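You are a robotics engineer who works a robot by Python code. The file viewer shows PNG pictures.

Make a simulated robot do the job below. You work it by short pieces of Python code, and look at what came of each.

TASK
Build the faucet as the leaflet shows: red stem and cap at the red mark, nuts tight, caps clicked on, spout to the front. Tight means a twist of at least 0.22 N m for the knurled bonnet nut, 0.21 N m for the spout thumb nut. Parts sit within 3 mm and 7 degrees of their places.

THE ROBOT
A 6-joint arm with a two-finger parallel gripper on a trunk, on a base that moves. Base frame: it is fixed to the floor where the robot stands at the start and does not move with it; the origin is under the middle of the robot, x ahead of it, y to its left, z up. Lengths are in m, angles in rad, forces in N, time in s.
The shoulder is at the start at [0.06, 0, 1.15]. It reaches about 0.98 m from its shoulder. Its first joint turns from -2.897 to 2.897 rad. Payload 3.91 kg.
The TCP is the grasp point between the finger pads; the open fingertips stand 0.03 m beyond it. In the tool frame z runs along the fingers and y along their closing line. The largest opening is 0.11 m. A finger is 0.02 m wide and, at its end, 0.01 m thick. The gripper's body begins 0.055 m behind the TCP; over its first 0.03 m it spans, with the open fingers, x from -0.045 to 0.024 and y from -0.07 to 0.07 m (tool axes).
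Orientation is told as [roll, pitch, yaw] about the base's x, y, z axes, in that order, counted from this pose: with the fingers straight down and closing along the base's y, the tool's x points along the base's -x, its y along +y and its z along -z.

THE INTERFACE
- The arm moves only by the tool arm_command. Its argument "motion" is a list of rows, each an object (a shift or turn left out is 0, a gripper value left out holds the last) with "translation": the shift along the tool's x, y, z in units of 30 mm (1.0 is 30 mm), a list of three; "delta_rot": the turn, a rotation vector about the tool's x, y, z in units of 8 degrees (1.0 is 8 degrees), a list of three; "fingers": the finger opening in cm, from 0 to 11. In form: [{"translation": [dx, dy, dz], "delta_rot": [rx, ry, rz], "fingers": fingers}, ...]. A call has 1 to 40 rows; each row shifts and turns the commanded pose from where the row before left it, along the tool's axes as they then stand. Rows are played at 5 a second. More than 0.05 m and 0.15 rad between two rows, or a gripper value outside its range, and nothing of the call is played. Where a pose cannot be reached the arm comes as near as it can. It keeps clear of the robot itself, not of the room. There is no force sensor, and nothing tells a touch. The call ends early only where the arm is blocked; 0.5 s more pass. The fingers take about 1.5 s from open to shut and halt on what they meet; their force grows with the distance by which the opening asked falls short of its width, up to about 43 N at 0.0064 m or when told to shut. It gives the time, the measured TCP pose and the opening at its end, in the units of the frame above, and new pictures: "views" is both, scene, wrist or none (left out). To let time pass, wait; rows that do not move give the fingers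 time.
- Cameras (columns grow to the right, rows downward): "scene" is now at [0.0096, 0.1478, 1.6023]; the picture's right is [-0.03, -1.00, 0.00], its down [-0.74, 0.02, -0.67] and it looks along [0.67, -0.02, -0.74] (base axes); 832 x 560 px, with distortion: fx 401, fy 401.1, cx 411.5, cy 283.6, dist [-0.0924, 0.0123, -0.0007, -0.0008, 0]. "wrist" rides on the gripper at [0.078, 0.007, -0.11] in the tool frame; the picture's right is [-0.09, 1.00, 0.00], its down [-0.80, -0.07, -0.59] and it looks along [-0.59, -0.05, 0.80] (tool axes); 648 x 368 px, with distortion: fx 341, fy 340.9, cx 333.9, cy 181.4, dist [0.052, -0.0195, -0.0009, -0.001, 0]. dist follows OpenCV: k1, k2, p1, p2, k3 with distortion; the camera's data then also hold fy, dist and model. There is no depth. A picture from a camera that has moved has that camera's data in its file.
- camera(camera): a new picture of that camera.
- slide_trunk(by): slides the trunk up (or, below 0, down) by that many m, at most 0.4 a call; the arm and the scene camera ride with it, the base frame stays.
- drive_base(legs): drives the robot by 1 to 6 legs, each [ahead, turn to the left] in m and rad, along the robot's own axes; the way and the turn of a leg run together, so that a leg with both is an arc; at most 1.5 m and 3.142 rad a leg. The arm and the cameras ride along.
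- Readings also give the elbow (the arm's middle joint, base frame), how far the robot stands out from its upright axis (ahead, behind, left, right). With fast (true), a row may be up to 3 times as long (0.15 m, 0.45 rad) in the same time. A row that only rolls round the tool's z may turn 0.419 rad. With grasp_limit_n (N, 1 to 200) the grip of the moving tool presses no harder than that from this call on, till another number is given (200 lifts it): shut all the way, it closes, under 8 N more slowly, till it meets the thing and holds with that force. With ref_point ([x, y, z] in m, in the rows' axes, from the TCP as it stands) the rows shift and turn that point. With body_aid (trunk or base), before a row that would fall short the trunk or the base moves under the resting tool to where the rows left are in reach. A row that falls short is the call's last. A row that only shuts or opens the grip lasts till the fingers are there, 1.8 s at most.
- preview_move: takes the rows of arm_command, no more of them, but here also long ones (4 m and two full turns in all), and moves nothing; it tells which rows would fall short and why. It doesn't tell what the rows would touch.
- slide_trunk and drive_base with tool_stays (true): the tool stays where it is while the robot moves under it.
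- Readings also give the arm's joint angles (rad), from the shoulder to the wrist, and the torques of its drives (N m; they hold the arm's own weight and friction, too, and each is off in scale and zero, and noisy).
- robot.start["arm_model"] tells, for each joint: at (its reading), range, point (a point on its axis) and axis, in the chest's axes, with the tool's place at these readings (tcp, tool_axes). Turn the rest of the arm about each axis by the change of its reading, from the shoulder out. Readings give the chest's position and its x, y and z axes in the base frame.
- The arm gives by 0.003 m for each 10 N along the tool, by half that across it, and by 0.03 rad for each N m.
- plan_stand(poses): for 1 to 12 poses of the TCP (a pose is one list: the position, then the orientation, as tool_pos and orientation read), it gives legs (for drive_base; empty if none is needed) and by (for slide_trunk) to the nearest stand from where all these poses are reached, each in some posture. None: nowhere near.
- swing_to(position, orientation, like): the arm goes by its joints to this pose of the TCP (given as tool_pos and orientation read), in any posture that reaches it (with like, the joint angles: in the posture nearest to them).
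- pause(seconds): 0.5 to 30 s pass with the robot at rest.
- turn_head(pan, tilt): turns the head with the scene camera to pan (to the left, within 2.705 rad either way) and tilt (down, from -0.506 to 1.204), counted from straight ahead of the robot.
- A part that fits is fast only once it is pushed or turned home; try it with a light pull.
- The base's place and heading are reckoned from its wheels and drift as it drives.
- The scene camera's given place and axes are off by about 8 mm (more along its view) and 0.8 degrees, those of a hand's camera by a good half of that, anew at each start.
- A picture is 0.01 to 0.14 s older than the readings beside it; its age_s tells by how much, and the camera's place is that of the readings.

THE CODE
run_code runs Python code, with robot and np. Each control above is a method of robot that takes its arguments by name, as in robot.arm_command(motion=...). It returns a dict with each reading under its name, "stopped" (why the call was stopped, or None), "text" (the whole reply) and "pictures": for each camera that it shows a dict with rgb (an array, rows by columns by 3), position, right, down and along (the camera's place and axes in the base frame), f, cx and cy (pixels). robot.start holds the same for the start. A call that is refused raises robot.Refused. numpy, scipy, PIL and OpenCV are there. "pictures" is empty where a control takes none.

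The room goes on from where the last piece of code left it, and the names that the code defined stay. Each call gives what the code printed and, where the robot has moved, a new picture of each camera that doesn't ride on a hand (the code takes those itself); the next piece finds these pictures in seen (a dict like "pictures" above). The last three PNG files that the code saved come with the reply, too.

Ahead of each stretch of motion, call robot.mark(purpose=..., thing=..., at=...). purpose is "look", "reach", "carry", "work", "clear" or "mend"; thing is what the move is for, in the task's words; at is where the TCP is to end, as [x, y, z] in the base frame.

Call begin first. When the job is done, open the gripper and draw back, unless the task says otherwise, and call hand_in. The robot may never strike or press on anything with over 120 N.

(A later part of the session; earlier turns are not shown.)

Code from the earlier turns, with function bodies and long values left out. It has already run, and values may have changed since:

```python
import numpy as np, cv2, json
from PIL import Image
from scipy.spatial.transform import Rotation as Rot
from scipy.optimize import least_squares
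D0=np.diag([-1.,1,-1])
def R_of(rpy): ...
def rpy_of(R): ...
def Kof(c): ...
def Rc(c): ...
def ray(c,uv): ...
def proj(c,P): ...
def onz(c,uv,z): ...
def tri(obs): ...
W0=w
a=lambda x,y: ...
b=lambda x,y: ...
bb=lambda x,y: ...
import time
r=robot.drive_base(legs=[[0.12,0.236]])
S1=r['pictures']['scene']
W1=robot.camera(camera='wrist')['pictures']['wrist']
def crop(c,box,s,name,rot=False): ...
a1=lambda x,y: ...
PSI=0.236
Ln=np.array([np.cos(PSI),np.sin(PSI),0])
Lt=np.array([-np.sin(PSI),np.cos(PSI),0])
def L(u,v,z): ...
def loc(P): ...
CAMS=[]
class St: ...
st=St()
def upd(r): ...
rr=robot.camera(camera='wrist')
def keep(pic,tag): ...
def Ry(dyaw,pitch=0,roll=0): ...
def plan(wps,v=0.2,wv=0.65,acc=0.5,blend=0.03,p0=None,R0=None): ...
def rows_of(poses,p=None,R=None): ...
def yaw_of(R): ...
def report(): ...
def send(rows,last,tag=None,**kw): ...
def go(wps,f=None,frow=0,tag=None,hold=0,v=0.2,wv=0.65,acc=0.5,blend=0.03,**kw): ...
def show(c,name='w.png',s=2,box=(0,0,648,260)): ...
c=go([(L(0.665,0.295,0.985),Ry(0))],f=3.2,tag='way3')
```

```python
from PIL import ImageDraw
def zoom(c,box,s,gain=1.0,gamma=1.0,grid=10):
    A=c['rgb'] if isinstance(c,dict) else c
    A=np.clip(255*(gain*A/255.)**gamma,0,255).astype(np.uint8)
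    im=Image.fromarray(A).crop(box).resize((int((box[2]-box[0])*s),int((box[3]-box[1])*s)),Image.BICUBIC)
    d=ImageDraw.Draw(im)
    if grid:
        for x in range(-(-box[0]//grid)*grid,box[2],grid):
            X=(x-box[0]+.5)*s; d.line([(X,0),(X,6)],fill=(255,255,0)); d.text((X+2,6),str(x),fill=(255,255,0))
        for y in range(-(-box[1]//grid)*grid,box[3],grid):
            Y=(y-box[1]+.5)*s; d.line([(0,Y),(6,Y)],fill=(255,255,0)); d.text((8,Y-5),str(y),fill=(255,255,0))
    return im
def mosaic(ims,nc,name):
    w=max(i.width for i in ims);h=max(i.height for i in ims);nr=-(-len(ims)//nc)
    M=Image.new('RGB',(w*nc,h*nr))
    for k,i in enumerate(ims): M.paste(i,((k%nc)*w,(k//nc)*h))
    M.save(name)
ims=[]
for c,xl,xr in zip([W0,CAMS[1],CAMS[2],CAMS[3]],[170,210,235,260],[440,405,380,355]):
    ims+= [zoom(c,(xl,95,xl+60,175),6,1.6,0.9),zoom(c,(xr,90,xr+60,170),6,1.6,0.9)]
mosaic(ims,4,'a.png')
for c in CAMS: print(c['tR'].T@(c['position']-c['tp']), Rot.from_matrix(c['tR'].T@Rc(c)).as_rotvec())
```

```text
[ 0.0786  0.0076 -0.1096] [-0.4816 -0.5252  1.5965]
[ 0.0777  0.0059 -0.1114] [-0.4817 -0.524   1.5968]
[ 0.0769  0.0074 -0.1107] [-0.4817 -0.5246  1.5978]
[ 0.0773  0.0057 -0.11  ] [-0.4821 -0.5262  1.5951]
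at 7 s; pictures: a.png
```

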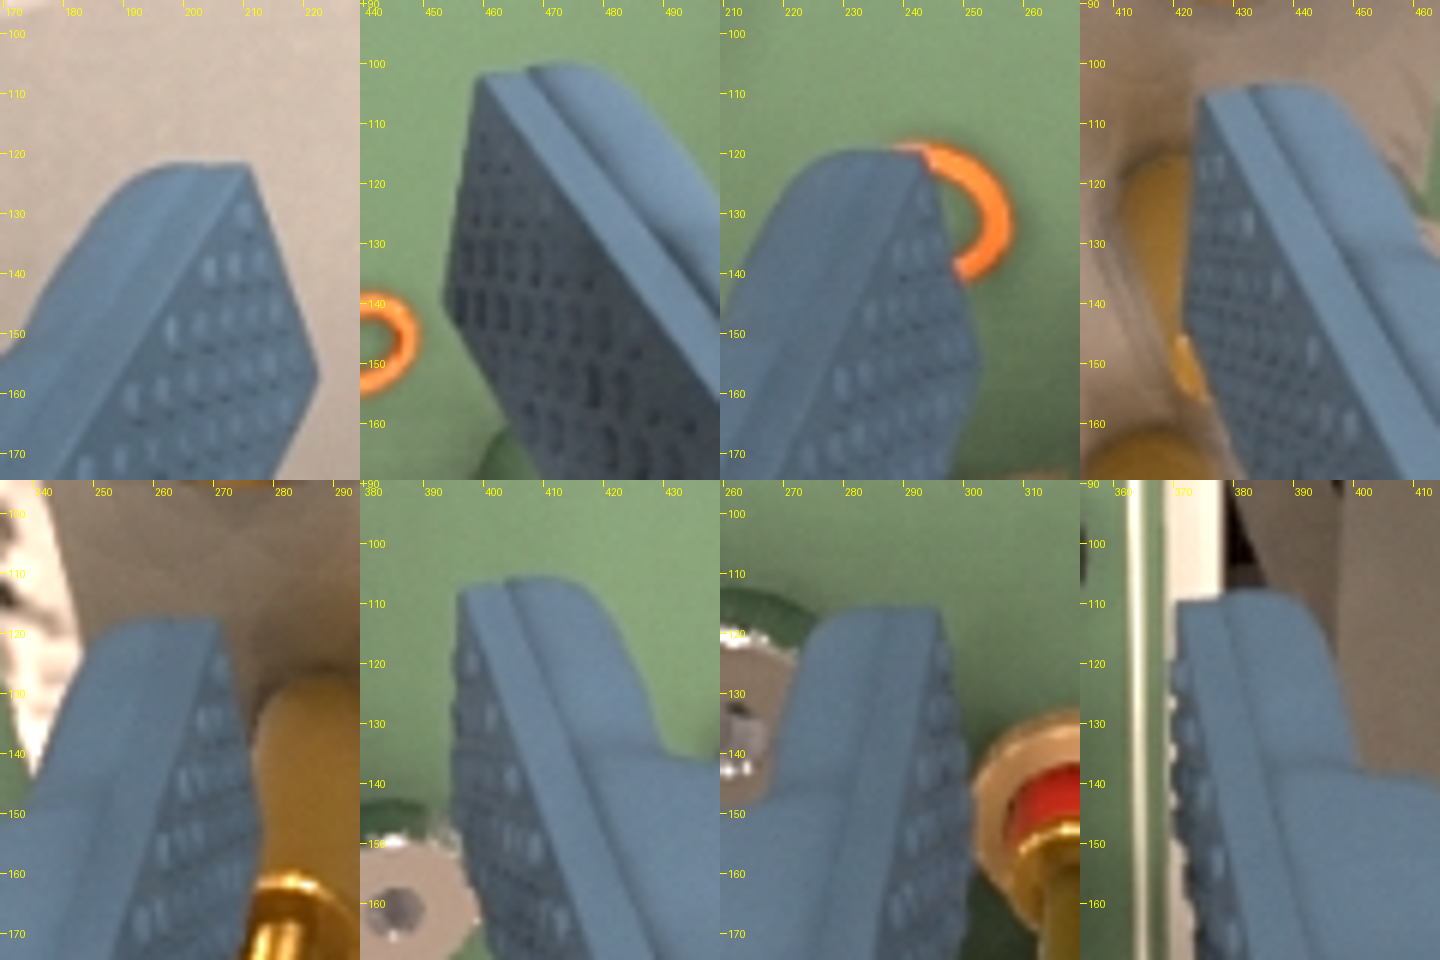

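```python
FING=[(.1098,-1,1,(210.8,122.2)),(.1098,-1,-1,(222.8,157.5)),(.1098,1,1,(458.8,102.2)),(.1098,1,-1,(453.2,139.5)),
(.08,-1,1,(243.7,119.8)),(.08,-1,-1,(253.2,154.8)),(.08,1,1,(424.3,105.2)),(.08,1,-1,(421.3,142.5)),
(.055,-1,1,(271,117.5)),(.055,-1,-1,(278.5,152.2)),(.055,1,1,(395.7,107.5)),
(.032,-1,1,(296.2,115.5)),(.032,1,1,(370.3,109.7))]
HE0_t=np.mean([c['tR'].T@(c['position']-c['tp']) for c in CAMS],0); HE0_t=np.array([0.0777,0.0068,-0.1103])
HE0_R=Rot.from_matrix([c['tR'].T@Rc(c) for c in CAMS]).mean().as_matrix()
KW=Kof(W1);DW=np.array(W1['dist'],float)
def pcam(q):
    x=q[...,0]/q[...,2];y=q[...,1]/q[...,2];r2=x*x+y*y;k1,k2,p1,p2,k3=DW
    f=1+k1*r2+k2*r2*r2
    return np.stack([KW[0,0]*(x*f+2*p1*x*y+p2*(r2+2*x*x))+KW[0,2],KW[1,1]*(y*f+p1*(r2+2*y*y)+2*p2*x*y)+KW[1,2]],-1)
PTS={}
def addp(i,d):
    for k,v in d.items(): PTS.setdefault(k,{})[i]=np.array(b(*v))
addp(0,{'oring':(714,179),'seatA':(796,348),'seatB':(1186,163),'whA':(741,363),'whB':(728,298),'cov1':(580,103),'cov2':(430,64),'nutA':(522,189),'nutB':(1133,271),'bodyR':(1056,68),'guide':(1082,163),'thumb':(1096,201),'rstem':(1183,250),'bstem':(484,297),'spout':(777,267),'hA':(619,333),'redcap':(1064,262),'peg1':(481,146),'peg2':(604,173)})
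addp(1,{'bodyR':(862,149),'bodyB':(840,365),'seatB':(1073,246),'cov1':(266,177),'cov2':(49,129),'nutA':(241,275),'whB':(537,396),'spout':(570,373),'rstem':(1062,358),'bstem':(191,409),'peg1':(175,221),'peg2':(344,254)})
addp(2,{'bodyR':(547,150),'bodyB':(596,421),'guide':(661,297),'thumb':(772,324),'redcap':(754,401),'oring':(186,285),'spout':(282,426),'seatB':(899,271),'hA':(121,493)})
addp(3,{'bodyB':(228,402),'guide':(255,214),'seatB':(688,205),'thumb':(524,276),'nutB':(656,400),'rstem':(634,388)})
def toolpose0(c):
    "mean of the TCP reading and of the pose implied by the picture's camera data"
    R2=Rc(c)@HE0_R.T; R=Rot.from_matrix([R2,c['tR']]).mean().as_matrix()
    p2=c['position']-R@HE0_t
    return (p2+c['tp'])/2,R
names=[k for k in PTS if len(PTS[k])>1]
X0=np.array([tri([(CAMS[i],uv) for i,uv in PTS[k].items()])[0] for k in names])
TP=[toolpose0(c) for c in CAMS]
def res(x,full=False):
    t=HE0_t+x[:3];R=HE0_R@Rot.from_rotvec(x[3:6]).as_matrix();hw=0.01+x[6];dy=x[7]
    dp=x[8:8+6*len(CAMS)].reshape(-1,6);X=x[8+6*len(CAMS):].reshape(-1,3)
    out=[x[:3]/0.004,x[3:6]/0.007,[x[6]/0.0005,x[7]/0.0005],(dp[:,:3]/0.0006).ravel(),(dp[:,3:]/0.001).ravel()]
    ef=[pcam((np.array([sx*hw,sy*(w/2+dy),0.03])-t)@R)-uv for w,sy,sx,uv in FING]
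    out.append(np.ravel(ef)/0.4); ep={}
    for k,Xk in zip(names,X):
        for i,uv in PTS[k].items():
            Rt=Rot.from_rotvec(dp[i,3:]).as_matrix()@TP[i][1];p=TP[i][0]+dp[i,:3]
            e=pcam((Xk-p-Rt@t)@(Rt@R))-uv; out.append(e/0.5); ep[k,i]=e
    if full: return t,R,hw,dy,dp,X,ef,ep
    return np.concatenate(out)
s=least_squares(res,np.r_[np.zeros(8+6*len(CAMS)),X0.ravel()],loss='soft_l1',x_scale=0.001)
t,R,hw,dy,dp,X,ef,ep=res(s.x,True)
cov=np.linalg.inv(s.jac.T@s.jac);print('x',s.x[:8]*1000,'sd',np.sqrt(np.diag(cov))[:8]*1000);print(dp*1000);print(np.round(ef,1).T)
for k,Xk in zip(names,X): print(k,loc(Xk),[tuple(np.round(ep[k,i],1).tolist()) for i in PTS[k]])
HE_t,HE_R=t,R
EST={k:Xk for k,Xk in zip(names,X)}
```

```text
x [-2.1481 -1.6662 -1.646   0.4223  6.4759  0.602  -0.5887  0.6127] sd [0.5772 0.5377 0.6383 3.4568 3.1139 1.3588 0.0829 0.1685]
[[-0.0094 -0.0317 -0.0505  0.181   0.1906 -0.5466]
 [ 0.059   0.4413  0.3604  0.114  -0.2548  0.2455]
 [-0.4867 -0.9576 -0.6132 -0.2789  0.2303  0.2404]
 [ 0.3928  0.194   0.1775  0.022  -0.1039  0.0824]]
[[ 0.2 -0.1 -0.   0.1 -0.1 -0.1  0.  -0.  -0.   0.1  0.2  0.  -0.3]
 [-0.1 -0.4 -0.1  0.2 -0.1  0.1 -0.1 -0.3  0.1  0.9  0.1  0.1  0. ]]
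oring [ 0.6676 -0.0451  0.8629] [(-0.0, -0.1), (0.0, 0.1)]
seatB [0.6907 0.3013 0.8613] [(0.2, 0.2), (-0.1, 0.0), (0.0, -0.2), (-0.0, 0.0)]
whB [ 0.7712 -0.0382  0.8659] [(0.1, 0.2), (-0.1, -0.2)]
cov1 [ 0.5941 -0.1307  0.902 ] [(-0.0, -0.1), (0.0, 0.1)]
cov2 [ 0.5641 -0.2197  0.9016] [(0.0, 0.2), (-0.0, -0.1)]
nutA [ 0.6587 -0.1873  0.8752] [(0.1, 0.3), (-0.1, -0.2)]
nutB [0.7711 0.2818 0.8747] [(0.0, 0.0), (-0.0, -0.0)]
bodyR [0.5939 0.1548 0.9301] [(-0.2, 0.2), (0.3, -0.5), (-0.1, 0.2)]
guide [0.6553 0.1875 0.9277] [(0.1, 0.5), (-0.1, -0.2), (-0.0, -0.0)]
thumb [0.709 0.238 0.872] [(0.1, -0.0), (-0.1, -0.1), (0.0, 0.1)]
rstem [0.7293 0.2789 0.9189] [(-0.1, -0.3), (0.1, 0.1), (0.0, 0.1)]
bstem [ 0.7199 -0.2219  0.9209] [(-0.1, -0.4), (0.1, 0.3)]
spout [ 0.7239 -0.0026  0.9065] [(0.3, 0.6), (-0.2, 0.0), (-0.0, -0.3)]
hA [ 0.7855 -0.132   0.8817] [(-0.1, -0.8), (0.1, 0.4)]
redcap [0.76   0.2287 0.8701] [(-0.0, -0.1), (0.0, 0.1)]
peg1 [ 0.6254 -0.2102  0.8715] [(-0.1, -0.4), (0.1, 0.3)]
peg2 [ 0.6525 -0.1258  0.8715] [(-0.1, -0.2), (0.0, 0.2)]
bodyB [0.7149 0.1529 0.9298] [(0.1, 0.2), (-0.2, -0.3), (0.0, 0.0)]
at 7 s; pictures: none, as the robot has not moved
```

```python
mosaic([zoom(CAMS[2],(245,40,305,100),8,1.3),zoom(CAMS[2],(268,175,328,235),8,1.3),zoom(CAMS[3],(85,160,155,220),7,1.3),zoom(CAMS[3],(324,82,364,122),12,2.0),zoom(CAMS[3],(295,125,365,220),5,1.3),zoom(CAMS[1],(400,40,460,100),8,1.3)],3,'a.png')
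S2=seen['scene']
mosaic([zoom(S2,(690,210,780,330),9,1.0,grid=0)],1,'b.png')
```

```text
at 7 s; pictures: a.png, b.png
```

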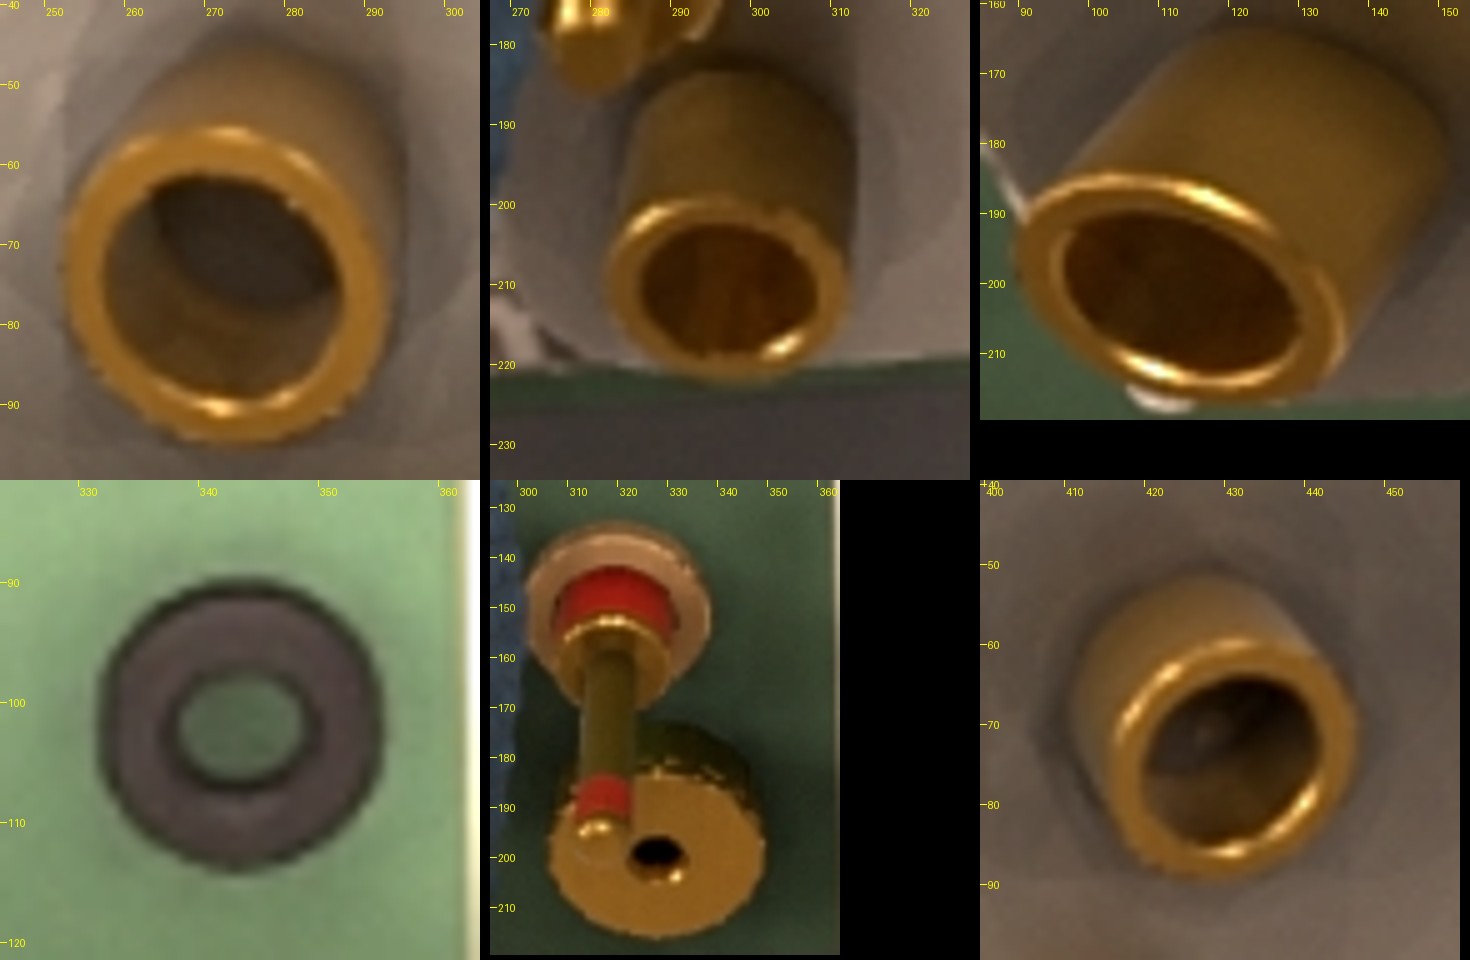

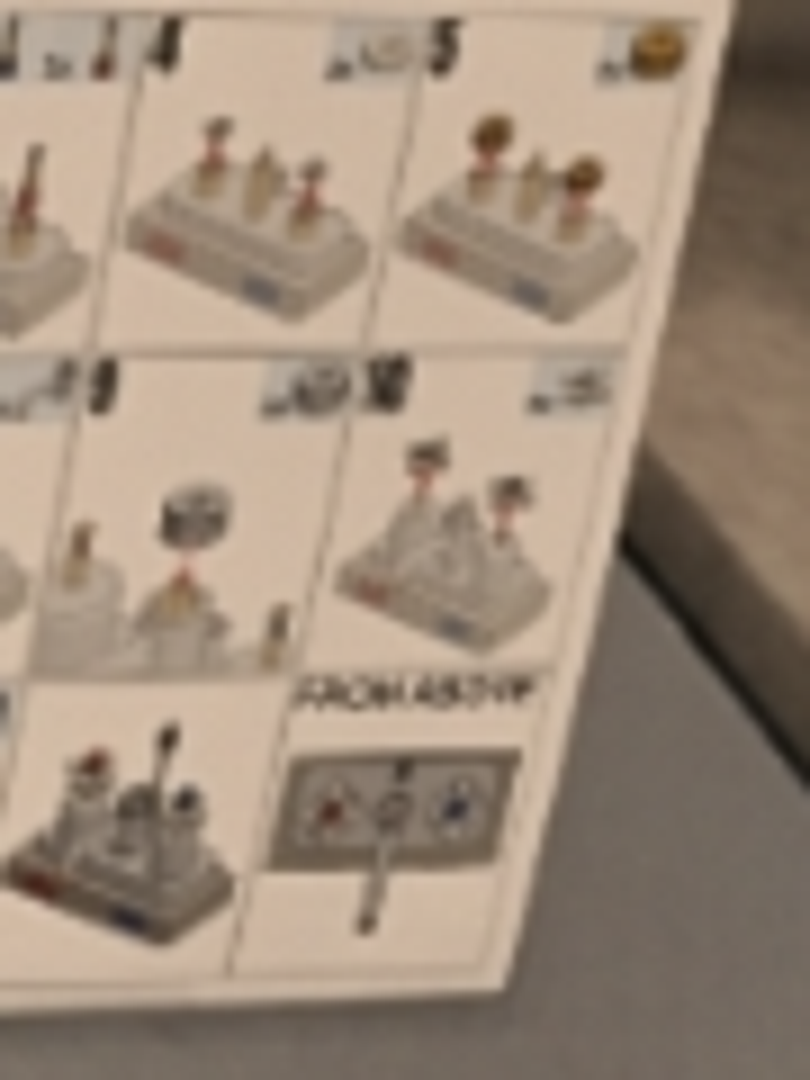

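```python
from scipy.ndimage import map_coordinates, gaussian_filter
from scipy.sparse import lil_matrix
def keep(pic,tag):
    c=dict(pic); c['tp']=st.p.copy(); c['tR']=st.R.copy(); c['w']=st.w; c['tag']=tag; c['q']=st.q.copy(); c['cp']=st.cp.copy(); c['cR']=st.cR.copy()
    c['p0'],c['R0']=toolpose0(c); c['dp']=np.zeros(6)
    CAMS.append(c); return c
for i,c in enumerate(CAMS): c['p0'],c['R0']=TP[i]; c['dp']=dp[i].copy()
for i,pp in [(1,L(0.56,0.07,1.12)),(2,L(0.595,0.195,1.045)),(3,L(0.665,0.295,0.985))]: CAMS[i]['cp']=pp;CAMS[i]['cR']=Ry(0)
HE=np.r_[HE_t-HE0_t,Rot.from_matrix(HE0_R.T@HE_R).as_rotvec(),hw-0.01,dy]
def he(h=None):
    h=HE if h is None else h
    return HE0_t+h[:3],HE0_R@Rot.from_rotvec(h[3:6]).as_matrix()
def tpose(c,d=None):
    d=c['dp'] if d is None else d
    return c['p0']+d[:3],Rot.from_rotvec(d[3:]).as_matrix()@c['R0']
def cpose(c,d=None,h=None):
    t,R=he(h);p,Rt=tpose(c,d); return p+Rt@t,Rt@R
def wproj(c,P):
    p,R=cpose(c); return pcam((np.asarray(P)-p)@R)
def tproj(P):
    t,R=he(); return pcam((np.asarray(P)-t)@R)
def cal(c):
    p,R=cpose(c); return dict(position=p,right=R[:,0],down=R[:,1],along=R[:,2],f=KW[0,0],fy=KW[1,1],cx=KW[0,2],cy=KW[1,2],dist=DW)
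def gmask(c):
    if 'mask' in c: return c['mask']
    m=np.zeros((368,648),np.uint8);w=c['w']/2
    for s in(-1,1):
        for pts in ([(x,s*y,z) for x in(-.0098,.0098) for y,z in[(w,.0302),(w+.0095,.0302),(w,0.005),(w+.0115,0.005)]],
                    [(x,s*y,z) for x in(-.011,.011) for y,z in[(w,.012),(w+.016,.012),(w,-.05),(w+.022,-.05)]]):
            cv2.fillConvexPoly(m,cv2.convexHull(np.round(tproj(np.array(pts))).astype(np.int32)),1)
    cv2.fillPoly(m,[np.array([(92,237),(585,206),(648,280),(648,368),(0,368),(28,300)],np.int32)],1)
    c['mask']=cv2.dilate(m,np.ones((3,3),np.uint8)); return c['mask']
def smooth(c):
    if 'sm' not in c: c['sm']=gaussian_filter(np.sqrt(c['rgb'].astype(float)/255),(0.6,0.6,0))
    return c['sm']
def edges(c,uv,nrm,rad=2.5,thr=0.012,usemask=True):
    s=np.arange(-rad-.5,rad+.51,0.125); Q=uv[:,None,:]+s[None,:,None]*nrm[:,None,:]
    A=smooth(c);pr=np.stack([map_coordinates(A[...,k],[Q[...,1],Q[...,0]],order=3,mode='nearest',prefilter=True) for k in range(3)],-1)
    g=np.linalg.norm(pr[:,8:]-pr[:,:-8],axis=-1);ss=s[4:-4]
    pk=np.zeros_like(g,bool);pk[:,1:-1]=(g[:,1:-1]>=g[:,2:])&(g[:,1:-1]>=g[:,:-2])
    sc=np.where(pk,g*np.exp(-0.5*(ss/(rad*0.6))**2),0);j=sc.argmax(1);ii=np.arange(len(uv))
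    ok=(sc[ii,j]>0)&(g[ii,j]>thr)&(uv[:,0]>3)&(uv[:,0]<644)&(uv[:,1]>3)&(uv[:,1]<364)
    E=uv+ss[j][:,None]*nrm
    if usemask: ok&=gmask(c)[np.clip(np.round(E[:,1]).astype(int),0,367),np.clip(np.round(E[:,0]).astype(int),0,647)]==0
    return E,ok
OBJ={}
def addobj(n,P,**C): OBJ[n]={'xy':np.array(P[:2],float),'C':{k:list(v) for k,v in C.items()}}
def circ(xy,z,r,th): return np.stack([xy[0]+r*np.cos(th),xy[1]+r*np.sin(th),np.full_like(th,z)],-1)
def arcs(c,o,k):
    z,r,arc=o['C'][k][:3];p,_=cpose(c);d=np.arctan2(*(o['xy']-p[:2])[::-1])
    n=int(np.clip(2*np.pi*r*341/np.linalg.norm(np.r_[o['xy'],z]-p)/2,12,90));th=np.arange(n)*2*np.pi/n
    if arc=='far': th=th[np.cos(th-d)>0.0]
    if arc=='near': th=th[np.cos(th-d)<0.0]
    return th
def measure(i,n,rad):
    c=CAMS[i];o=OBJ[n];out=[]
    for k,v in o['C'].items():
        z,r=v[:2];th=arcs(c,o,k);uv=wproj(c,circ(o['xy'],z,r,th));t=wproj(c,circ(o['xy'],z,r,th+0.01))-uv
        nr=np.stack([t[:,1],-t[:,0]],1);nr/=np.linalg.norm(nr,axis=1)[:,None]
        E,ok=edges(c,uv,nr,rad)
        if ok.sum()>3: out.append((i,n,k,th[ok],E[ok],nr[ok]))
    return out
VIS={}  # image -> objects used
def BA(imgs,free=(),freexy=(),freecam=None,freehe=False,rads=(2.5,1.5),pts=False,verbose=True,only=None,sp=0.0006):
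    global HE
    freecam=list(imgs) if freecam is None else list(freecam)
    for rad in rads:
        obs=[m for i in imgs for n in VIS.get(i,[]) if only is None or n in only for m in measure(i,n,rad)]
        idx={};x0=[]
        def reg(key,v): idx[key]=slice(len(x0),len(x0)+len(v));x0.extend(v)
        if freehe: reg('he',list(HE))
        for i in freecam: reg(i,list(CAMS[i]['dp']))
        for n in list(free)+list(freexy): reg(('xy',n),list(OBJ[n]['xy']))
        for n in free:
            for k,v in OBJ[n]['C'].items():
                reg(('r',n,k),[v[1]])
                if len(v)<4: reg(('z',n,k),[v[0]])
        pn=[k for k in PTS if k in EST and sum(i in imgs for i in PTS[k])>1] if pts else []
        for k in pn: reg(('p',k),list(EST[k]))
        x0=np.array(x0)
        def zof(x,n,k):
            v=OBJ[n]['C'][k]
            if len(v)>3: return zof(x,n,v[3])
            return x[idx['z',n,k]][0] if ('z',n,k) in idx else v[0]
        def f(x,full=False):
            h=x[idx['he']] if freehe else HE;out=[];per=[]
            cp={i:cpose(CAMS[i],x[idx[i]] if i in idx else None,h) for i in imgs}
            for i,n,k,th,E,nr in obs:
                xy=x[idx['xy',n]] if ('xy',n) in idx else OBJ[n]['xy'];r=x[idx['r',n,k]][0] if ('r',n,k) in idx else OBJ[n]['C'][k][1]
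                e=((pcam((circ(xy,zof(x,n,k),r,th)-cp[i][0])@cp[i][1])-E)*nr).sum(1);per.append(e)
                out.append(np.sign(e)*np.sqrt(np.log1p((e/0.4)**2))*0.55)
            for k in pn:
                for i,uv in PTS[k].items():
                    if i in imgs: out.append((pcam((x[idx['p',k]]-cp[i][0])@cp[i][1])-uv)/0.5)
            for i in freecam: d=x[idx[i]];out+= [d[:3]/sp,d[3:]/0.001]
            if freehe:
                t,R=he(h);out+=[h[:3]/0.004,h[3:6]/0.007,h[6:]/0.0005]
                out.append(np.ravel([pcam((np.array([sx*(0.01+h[6]),sy*(w/2+h[7]),0.03])-t)@R)-uv for w,sy,sx,uv in FING])/0.4)
            for key,sl in idx.items():
                if isinstance(key,tuple) and key[0] in 'zr': out.append((x[sl]-x0[sl])/(0.004 if key[0]=='z' else 0.002))
            return per if full else np.concatenate(out)
        s=least_squares(f,x0,x_scale=0.001,max_nfev=25,method='lm' if len(x0)<40 else 'trf');x=s.x
        for key,sl in idx.items():
            if key=='he': HE=x[sl].copy()
            elif not isinstance(key,tuple): CAMS[key]['dp']=x[sl].copy()
            elif key[0]=='xy': OBJ[key[1]]['xy']=x[sl].copy()
            elif key[0]=='p': EST[key[1]]=x[sl].copy()
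            elif key[0]=='r': OBJ[key[1]]['C'][key[2]][1]=x[sl][0]; OBJ[key[1]]['C'][key[2]][0]=zof(x,key[1],key[2])
    if verbose:
        sd=np.sqrt(np.diag(np.linalg.pinv(s.jac.T@s.jac)))*1000
        per=f(x,True); print('edge med px %.2f n=%d'%(np.median(np.abs(np.concatenate(per))),sum(map(len,per))))
        if freehe: print('HE',HE*1000,'sd',sd[idx['he']])
        for i in freecam[-8:]:
            c=CAMS[i];p,R=tpose(c)
            print(' img',i,c['tag'],'tcp',loc(p),'dp',np.round(loc(c['dp'][:3])*1000,2),np.round(loc(c['dp'][3:])*1000,1),('true-cmd %s %s'%(np.round(loc(p-c['cp'])*1000,2),np.round(loc(Rot.from_matrix(R@c['cR'].T).as_rotvec())*1000,1)) if 'cp' in c else ''))
        for n in list(free)+list(freexy):
            o=OBJ[n];print(' ',n,loc(np.r_[o['xy'],0])[:2],'sd',np.round(sd[idx['xy',n]],2),{k:(round(float(v[0]),4),round(float(v[1])*1000,2)) for k,v in o['C'].items()})
def overlay(i,n,s=None,half=None,gain=1.4,extra=()):
    c=CAMS[i];o=OBJ[n];U=[wproj(c,circ(o['xy'],v[0],v[1],arcs(c,o,k))) for k,v in o['C'].items()]+list(extra)
    A=np.concatenate(U);m=(A.max(0)+A.min(0))/2;h=half or int((A.max(0)-A.min(0)).max()/2+8)
    box=(int(m[0])-h,int(m[1])-h,int(m[0])+h,int(m[1])+h);s=(s or 360)/(2*h)
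    im=zoom(c,box,s,gain,grid=0);d=ImageDraw.Draw(im);d.text((3,3),'%d %s'%(i,n),fill=(255,255,0))
    for u in A: X=(u[0]-box[0]+.5)*s;Y=(u[1]-box[1]+.5)*s;d.ellipse([X-1,Y-1,X+1,Y+1],fill=(0,255,255))
    return im
for n in['bodyR','bodyB']: addobj(n,EST[n],o=(0.930,0.0128,'far'),i=(0.930,0.0093,'near','o'))
addobj('guide',EST['guide'],o=(0.9277,0.006,'far'),i=(0.9277,0.0037,'near','o'))
addobj('seatB',EST['seatB'],t=(0.862,0.0083,'far'),b=(0.859,0.0083,'near'),it=(0.862,0.0038,'near','t'))
addobj('nutB',EST['nutB'],t=(0.8747,0.016,'far'))
addobj('thumb',EST['thumb'],t=(0.872,0.013,'far'))
addobj('oring',EST['oring'],o=(0.861,0.0165,'all'),i=(0.861,0.0115,'all','o'))
VIS={0:['bodyR','guide','seatB','nutB','thumb','oring'],1:['bodyR','bodyB','seatB'],2:['bodyR','bodyB','guide','thumb','oring'],3:['bodyB','guide','seatB','nutB','thumb']}
t0=time.time();BA([0,1,2,3],free=list(OBJ),freehe=True,pts=True);print(time.time()-t0)
mosaic([overlay(i,n,300) for i in VIS for n in VIS[i]],5,'a.png')
```

```text
edge med px 0.14 n=563
HE [-2.1455 -1.7463 -1.5899  0.1896  6.9564  0.5525 -0.6041  0.5998] sd [0.4778 0.3544 0.54   2.9418 2.055  1.144  0.0669 0.1378]
 img 0 afterdrive tcp [ 0.5469 -0.0707  1.2484] dp [-0.02 -0.21  0.  ] [ 0.2  0.  -0.4] 
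 img 1 way1 tcp [0.5577 0.0711 1.121 ] dp [0.13 0.68 0.34] [ 0.1 -0.3  0.3] true-cmd [-2.26  1.11  0.99] [-1.6  1.1 -2.7]
 img 2 way2 tcp [0.5941 0.1961 1.0467] dp [-0.45 -0.57 -0.72] [-0.1  0.5  0.2] true-cmd [-0.88  1.15  1.69] [-1.8  1.7 -3.3]
 img 3 way3 tcp [0.6634 0.2965 0.9871] dp [0.35 0.1  0.34] [-0.1 -0.2  0. ] true-cmd [-1.63  1.51  2.11] [-2.6  2.3 -2.5]
  bodyR [0.5944 0.1548] sd [0.61 0.45] {'o': (0.9313, 13.26), 'i': (0.9313, 9.6)}
  bodyB [0.7148 0.1531] sd [0.75 0.52] {'o': (0.9312, 13.02), 'i': (0.9312, 9.58)}
  guide [0.6551 0.188 ] sd [0.66 0.5 ] {'o': (0.9288, 6.54), 'i': (0.9288, 3.79)}
  seatB [0.6905 0.3012] sd [0.85 0.63] {'t': (0.8631, 8.82), 'b': (0.8604, 8.89), 'it': (0.8631, 3.74)}
  nutB [0.7705 0.282 ] sd [1.19 0.69] {'t': (0.876, 18.1)}
  thumb [0.7087 0.238 ] sd [0.94 0.68] {'t': (0.8723, 14.05)}
  oring [ 0.6685 -0.0456] sd [0.92 0.68] {'o': (0.8623, 15.39), 'i': (0.8623, 10.45)}
33.01171612739563
at 7 s; pictures: a.png
```

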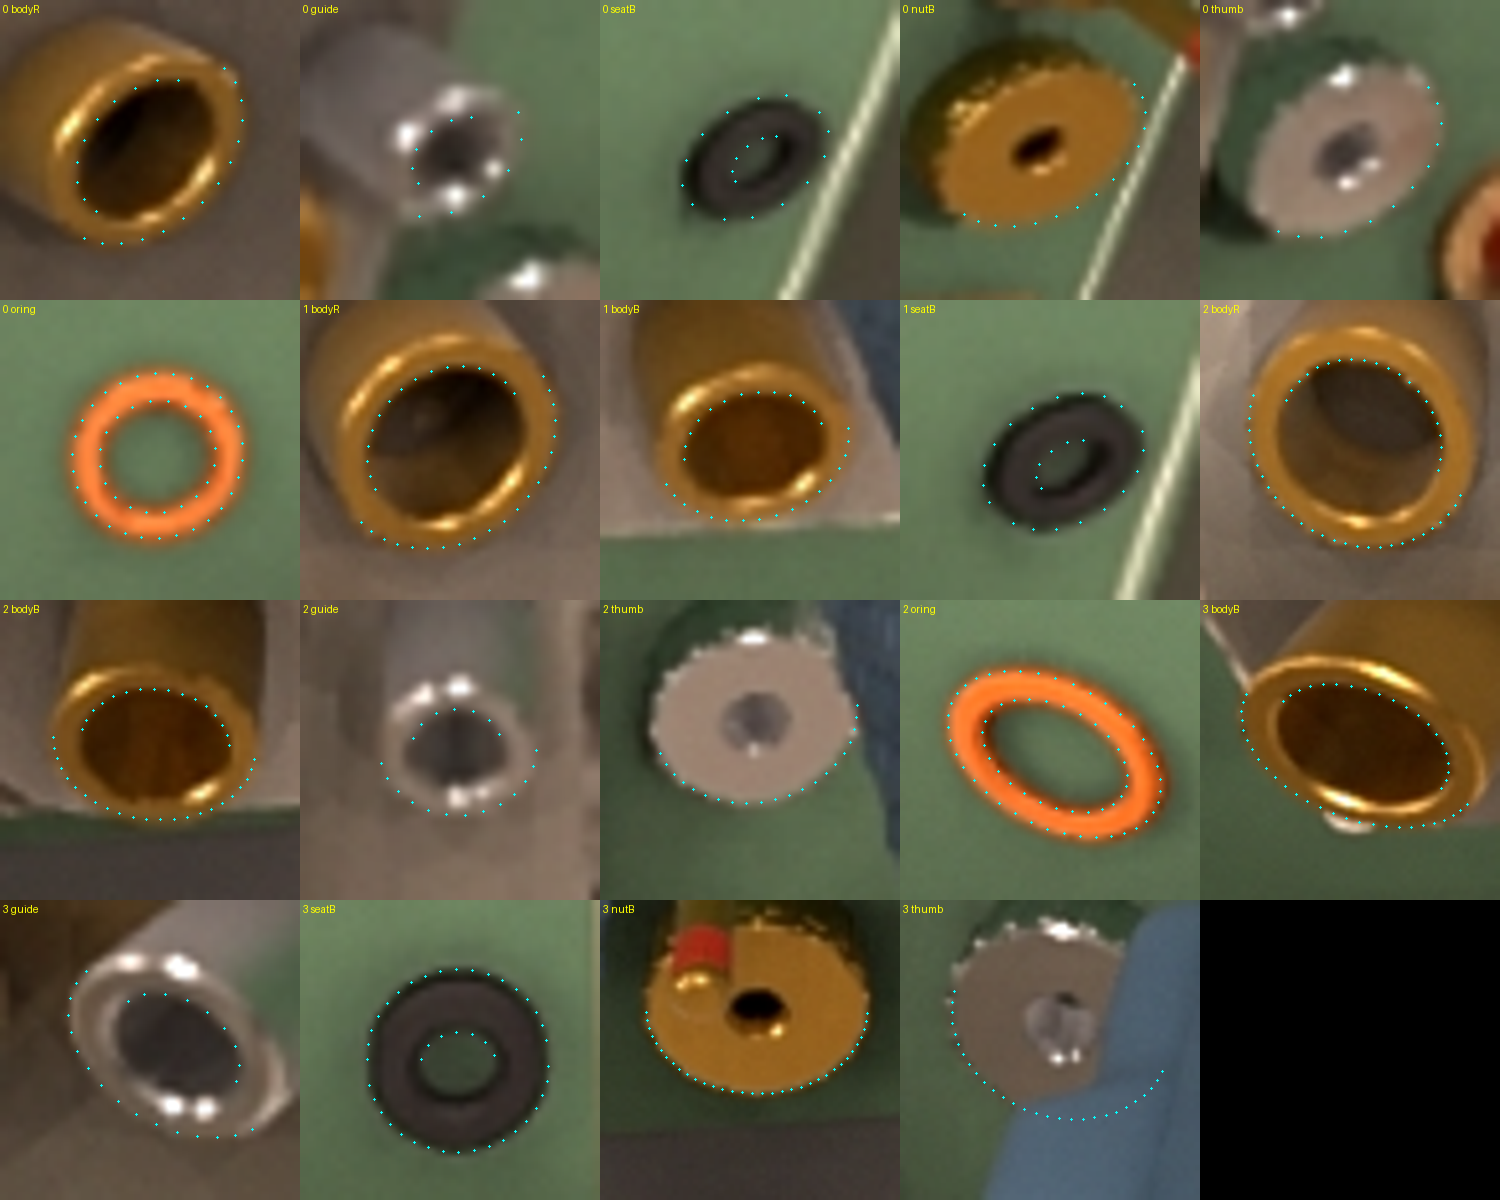

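```python
from scipy.ndimage import spline_filter
def smooth(c):
    if 'sp' not in c:
        A=gaussian_filter(np.sqrt(c['rgb'].astype(float)/255),(0.6,0.6,0)); c['sp']=[spline_filter(A[...,k],3,mode='nearest').astype(np.float32) for k in range(3)]; c.pop('sm',None)
    return c['sp']
def edges(c,uv,nrm,rad=2.5,thr=0.012,usemask=True):
    s=np.arange(-rad-.5,rad+.51,0.125); Q=uv[:,None,:]+s[None,:,None]*nrm[:,None,:]
    A=smooth(c);pr=np.stack([map_coordinates(A[k],[Q[...,1],Q[...,0]],order=3,mode='nearest',prefilter=False) for k in range(3)],-1)
    g=np.linalg.norm(pr[:,8:]-pr[:,:-8],axis=-1);ss=s[4:-4]
    pk=np.zeros_like(g,bool);pk[:,1:-1]=(g[:,1:-1]>=g[:,2:])&(g[:,1:-1]>=g[:,:-2])
    sc=np.where(pk,g*np.exp(-0.5*(ss/(rad*0.6))**2),0);j=sc.argmax(1);ii=np.arange(len(uv))
    ok=(sc[ii,j]>0)&(g[ii,j]>thr)&(uv[:,0]>3)&(uv[:,0]<644)&(uv[:,1]>3)&(uv[:,1]<364)
    E=uv+ss[j][:,None]*nrm
    if usemask: ok&=gmask(c)[np.clip(np.round(E[:,1]).astype(int),0,367),np.clip(np.round(E[:,0]).astype(int),0,647)]==0
    return E,ok
def rebase(dpos,drot=(0,0,0)):
    "book-keeping only: shift my record of the commanded pose (local axes)"
    st.cp=st.cp+L(*dpos); st.cR=Rot.from_rotvec(L(*drot)).as_matrix()@st.cR
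rebase(np.array([-1.6,1.3,1.7])/1000,np.array([-2,1.7,-2.8])/1000)
def at(n,z,du=0,dv=0): return np.r_[OBJ[n]['xy'],z]+L(du,dv,0)
def mk(p,t,P): robot.mark(purpose=p,thing=t,at=[float(x) for x in P])
mk('reach','black seat washer (left)',at('seatB',0.8905))
c=go([(at('seatB',0.935),Ry(0)),(at('seatB',0.903),None)],tag='hoverB',v=0.15)
i=len(CAMS)-1;VIS[i]=['seatB','thumb','guide']
show(c)
BA([i],rads=(4,2,1.5))
mosaic([overlay(i,n,400) for n in VIS[i][:2]],3,'a.png')
```

```text
t=8.7 loc [0.691  0.302  0.9033] yaw 0.007 err mm [0.5 0.8 0.3] rot mrad [ 5. -7.  7.] w 0.0318 stopped None 
   q [-0.565  0.901  0.     1.545  0.003  0.688  0.553] tq [  0.28 -25.12   0.66  -7.56   0.15  -0.29   0.23]
   cam# 4
edge med px 0.13 n=96
 img 4 hoverB tcp [0.6904 0.3026 0.9029] dp [-0.2   1.01 -0.32] [ 0.2  0.1 -0. ] true-cmd [-0.05  1.4  -0.13] [ 4.1 -6.5  6.8]
at 9 s; pictures: scene, w.png, a.png
```

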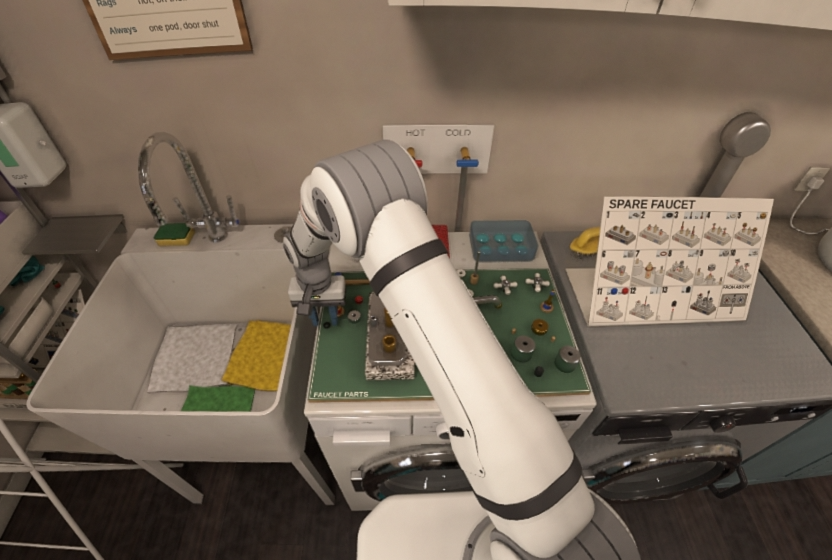

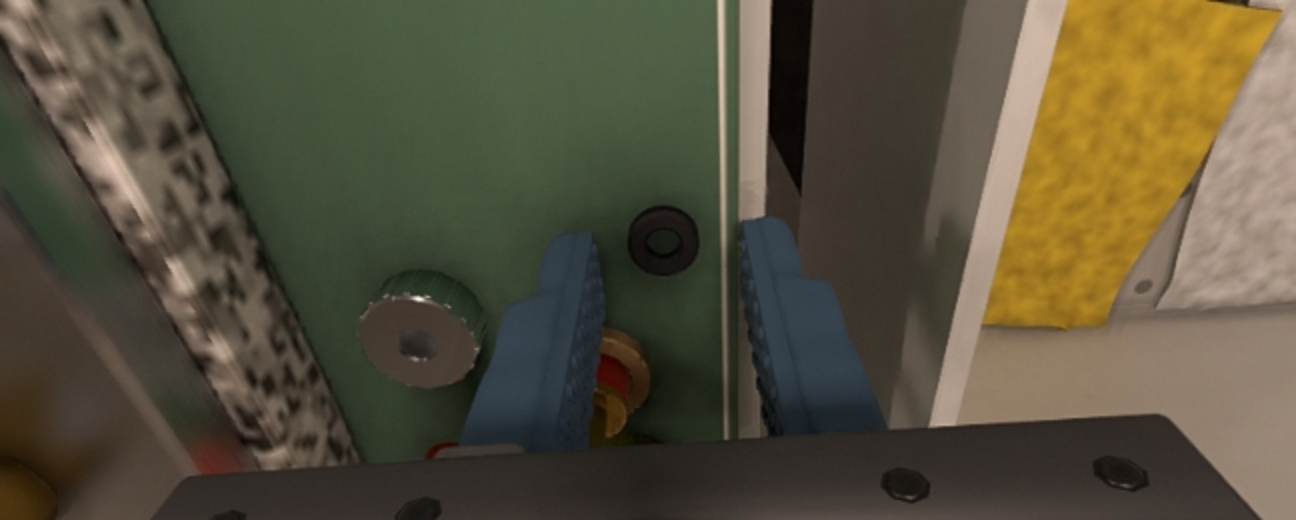

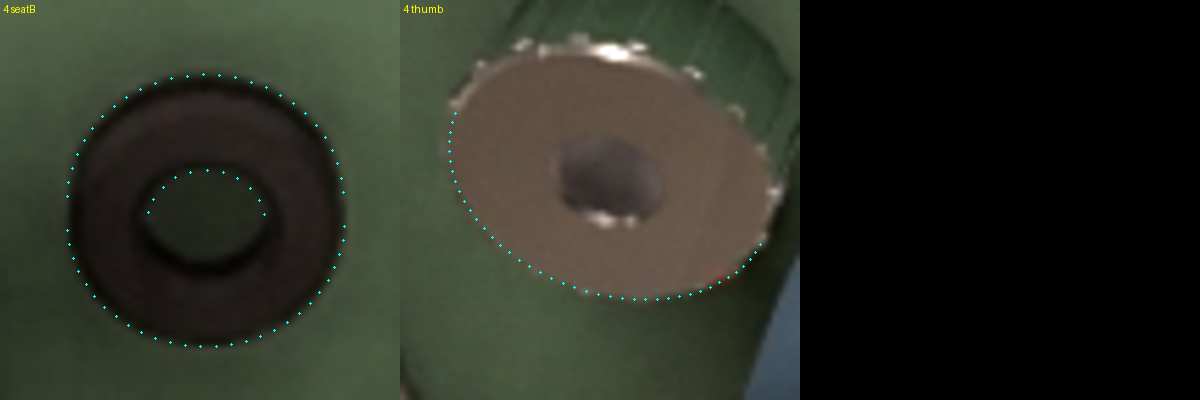

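```python
rebase((0,0,0),np.array([2,-3.2,3.4])/1000)
VIS[4]=['seatB','thumb']
t0=time.time();BA([0,1,2,3,4],free=list(OBJ),freehe=True,pts=True,rads=(1.5,));print(time.time()-t0)
LOG=[]
def send(rows,poses,tag=None,**kw):
    r=robot.arm_command(motion=rows,views='none',**kw)
    start=(st.cp.copy(),st.cR.copy())
    upd(r); st.cp,st.cR=poses[-1][0].copy(),poses[-1][1].copy(); report()
    e=dict(start=start,poses=poses,p=st.p.copy(),R=st.R.copy(),q=st.q.copy(),tq=st.tq.copy(),chest=np.array(r['chest position']),cax=np.array(r['chest axes']),w=st.w,img=None);LOG.append(e)
    if r['stopped']: print(r['text'])
    if tag: 
        c=keep(robot.camera(camera='wrist')['pictures']['wrist'],tag); e['img']=len(CAMS)-1; print('   cam#',len(CAMS)-1); return c
def go(wps,f=None,frow=0,tag=None,hold=0,v=0.2,wv=0.65,acc=0.5,blend=0.03,fend=None,pre=None,**kw):
    ps=plan(wps,v,wv,acc,blend) if wps else []
    last=ps[-1] if ps else (st.cp,st.cR)
    ps+=[last]*hold
    if fend is not None: ps+=[last]
    if pre is not None: ps=[(st.cp,st.cR)]+ps
    rows=rows_of(ps)
    if pre is not None: rows[0]['fingers']=float(pre)
    if f is not None: rows[min(frow,len(rows)-1)]['fingers']=float(f)
    if fend is not None: rows[-1]['fingers']=float(fend)
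    return send(rows,ps,tag,**kw)
```

```text
edge med px 0.14 n=668
HE [-2.0842 -1.6038 -1.5241 -0.3999  6.1659  0.4309 -0.6031  0.5946] sd [0.4149 0.3202 0.516  2.3832 1.8501 1.1324 0.0665 0.1371]
 img 0 afterdrive tcp [ 0.5468 -0.0706  1.2484] dp [-0.09 -0.12  0.04] [ 0.4  0.1 -0.3] 
 img 1 way1 tcp [0.5578 0.0711 1.121 ] dp [0.15 0.66 0.35] [ 0.  -0.3  0.2] true-cmd [-2.24  1.09  1.01] [-1.7  1.  -2.7]
 img 2 way2 tcp [0.5942 0.1959 1.0467] dp [-0.37 -0.77 -0.72] [-0.2  0.5  0.2] true-cmd [-0.8   0.95  1.69] [-1.9  1.7 -3.4]
 img 3 way3 tcp [0.6635 0.2961 0.9871] dp [ 0.44 -0.29  0.37] [-0.3 -0.3 -0. ] true-cmd [-1.55  1.12  2.13] [-2.7  2.2 -2.5]
 img 4 hoverB tcp [0.6905 0.3021 0.9031] dp [-0.13  0.52 -0.09] [0.1 0.  0. ] true-cmd [0.02 0.91 0.1 ] [ 3.9 -6.5  6.9]
  bodyR [0.5945 0.1546] sd [0.5 0.4] {'o': (0.9314, 13.27), 'i': (0.9314, 9.56)}
  bodyB [0.7147 0.1528] sd [0.63 0.44] {'o': (0.9316, 12.99), 'i': (0.9316, 9.59)}
  guide [0.6552 0.1877] sd [0.54 0.41] {'o': (0.929, 6.55), 'i': (0.929, 3.81)}
  seatB [0.6905 0.3007] sd [0.69 0.45] {'t': (0.8635, 8.75), 'b': (0.8606, 8.79), 'it': (0.8635, 3.87)}
  nutB [0.7704 0.2815] sd [1.06 0.53] {'t': (0.8764, 18.09)}
  thumb [0.7086 0.2375] sd [0.73 0.5 ] {'t': (0.8729, 13.97)}
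  oring [ 0.6685 -0.0457] sd [0.78 0.62] {'o': (0.8627, 15.39), 'i': (0.8627, 10.45)}
16.27162528038025
at 9 s; pictures: none, as the robot has not moved
```

```python
c=go([(at('seatB',0.8904,0,-0.0008),Ry(0))],v=0.06,hold=1,fend=0,grasp_limit_n=10,tag='gripB')
def held(i,C,x0=(0,0),z0=0.03,rads=(4,2,1.5),freez=True,usemask=True,sz=0.001,verbose=True):
    "fit circles {name:(height above the part's bottom, r, arc)} of a held part in the tool frame; z0 = tool z of its bottom"
    c=CAMS[i];x=np.array([x0[0],x0[1],z0]);t,_=he()
    def pts(x,h,r,th): return np.stack([x[0]+r*np.cos(th),x[1]+r*np.sin(th),np.full_like(th,x[2]-h)],-1)
    for rad in rads:
        obs=[]
        for k,(h,r,arc) in C.items():
            th=np.arange(72)*np.pi/36;d=np.arctan2(x[1]-t[1],x[0]-t[0])
            if arc=='far': th=th[np.cos(th-d)>0]
            if arc=='near': th=th[np.cos(th-d)<0]
            uv=tproj(pts(x,h,r,th));tt=tproj(pts(x,h,r,th+.01))-uv;nr=np.stack([tt[:,1],-tt[:,0]],1);nr/=np.linalg.norm(nr,axis=1)[:,None]
            E,ok=edges(c,uv,nr,rad,usemask=usemask);obs.append((h,r,th[ok],E[ok],nr[ok]))
        def f(x):
            e=np.concatenate([((tproj(pts(x,h,r,th))-E)*nr).sum(1) for h,r,th,E,nr in obs])
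            return np.r_[np.sign(e)*np.sqrt(np.log1p((e/0.4)**2))*0.55,(x[2]-z0)/(sz if freez else 1e-6)]
        x=least_squares(f,x,x_scale=0.001).x
    U=np.concatenate([tproj(pts(x,h,r,th)) for h,r,th,E,nr in obs])
    if verbose: print('held (tool mm)',np.round(x*1000,2),'n',len(U),'res',np.round(np.median(np.abs(f(x))),2))
    return x,U
def ov(c,U,half=None,size=500,gain=1.5,center=None):
    m=(U.max(0)+U.min(0))/2 if center is None else center;h=half or int((U.max(0)-U.min(0)).max()/2+10)
    box=(int(m[0])-h,int(m[1])-h,int(m[0])+h,int(m[1])+h);s=size/(2*h)
    im=zoom(c,box,s,gain,grid=0);d=ImageDraw.Draw(im)
    for u in U: X=(u[0]-box[0]+.5)*s;Y=(u[1]-box[1]+.5)*s;d.ellipse([X-1,Y-1,X+1,Y+1],fill=(0,255,255))
    return im
SEAT={'t':(0.0032,0.00877,'far'),'b':(0.0003,0.00877,'near'),'i':(0.0032,0.00387,'near')}
x,U=held(len(CAMS)-1,SEAT)
ov(c,U,45,800,2).save('a.png')
```

```text
t=11.2 loc [0.69   0.2998 0.892 ] yaw 0.000 err mm [-0.5 -0.1  1.6] rot mrad [ 2. -0.  0.] w 0.0170 stopped None 
   q [-0.564  0.925  0.     1.534  0.     0.682  0.562] tq [  0.64 -22.02   0.62  -6.35   0.21  -0.38   0.14]
   cam# 5
held (tool mm) [ 1.03 -0.01 30.75] n 83 res 0.15
at 11 s; pictures: scene, a.png
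```

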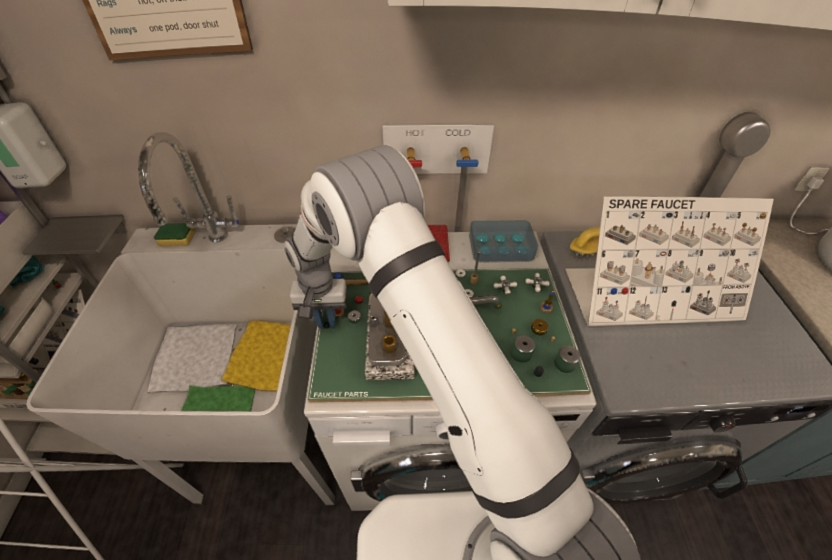

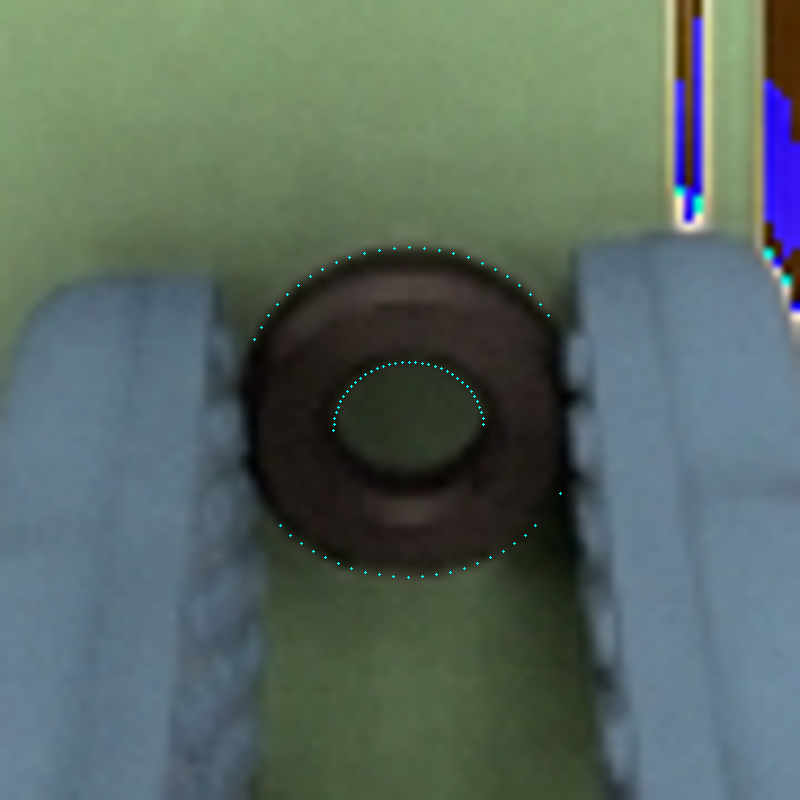

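```python
_zoom=zoom
def zoom(c,box,s,gain=1.0,gamma=1.0,grid=10): return _zoom(c,box,s,float(gain),gamma,grid)
mk('carry','black seat washer to the red valve body',at('bodyR',0.963))
c=go([(at('seatB',0.96),None),(at('bodyR',1.005,0.015,0.025),None),(at('bodyR',0.995,0.001),None),(at('bodyR',0.976,0.001),None)],tag='hoverR',blend=0.04)
i=len(CAMS)-1
x,U=held(i,SEAT,x0=(0.001,0),z0=0.031)
show(c);ov(c,U,55,880,1.6).save('a.png')
```

```text
t=13.5 loc [0.5954 0.1548 0.9767] yaw 0.000 err mm [-0.1  0.2  0.7] rot mrad [ 2. -0.  0.] w 0.0169 stopped None 
   q [-0.4    0.517  0.     2.087  0.002  0.538  0.398] tq [ -0.07 -18.55   0.55  -6.76   0.09  -0.33   0.19]
   cam# 6
held (tool mm) [ 0.99 -0.01 30.89] n 84 res 0.16
at 14 s; pictures: scene, w.png, a.png
```

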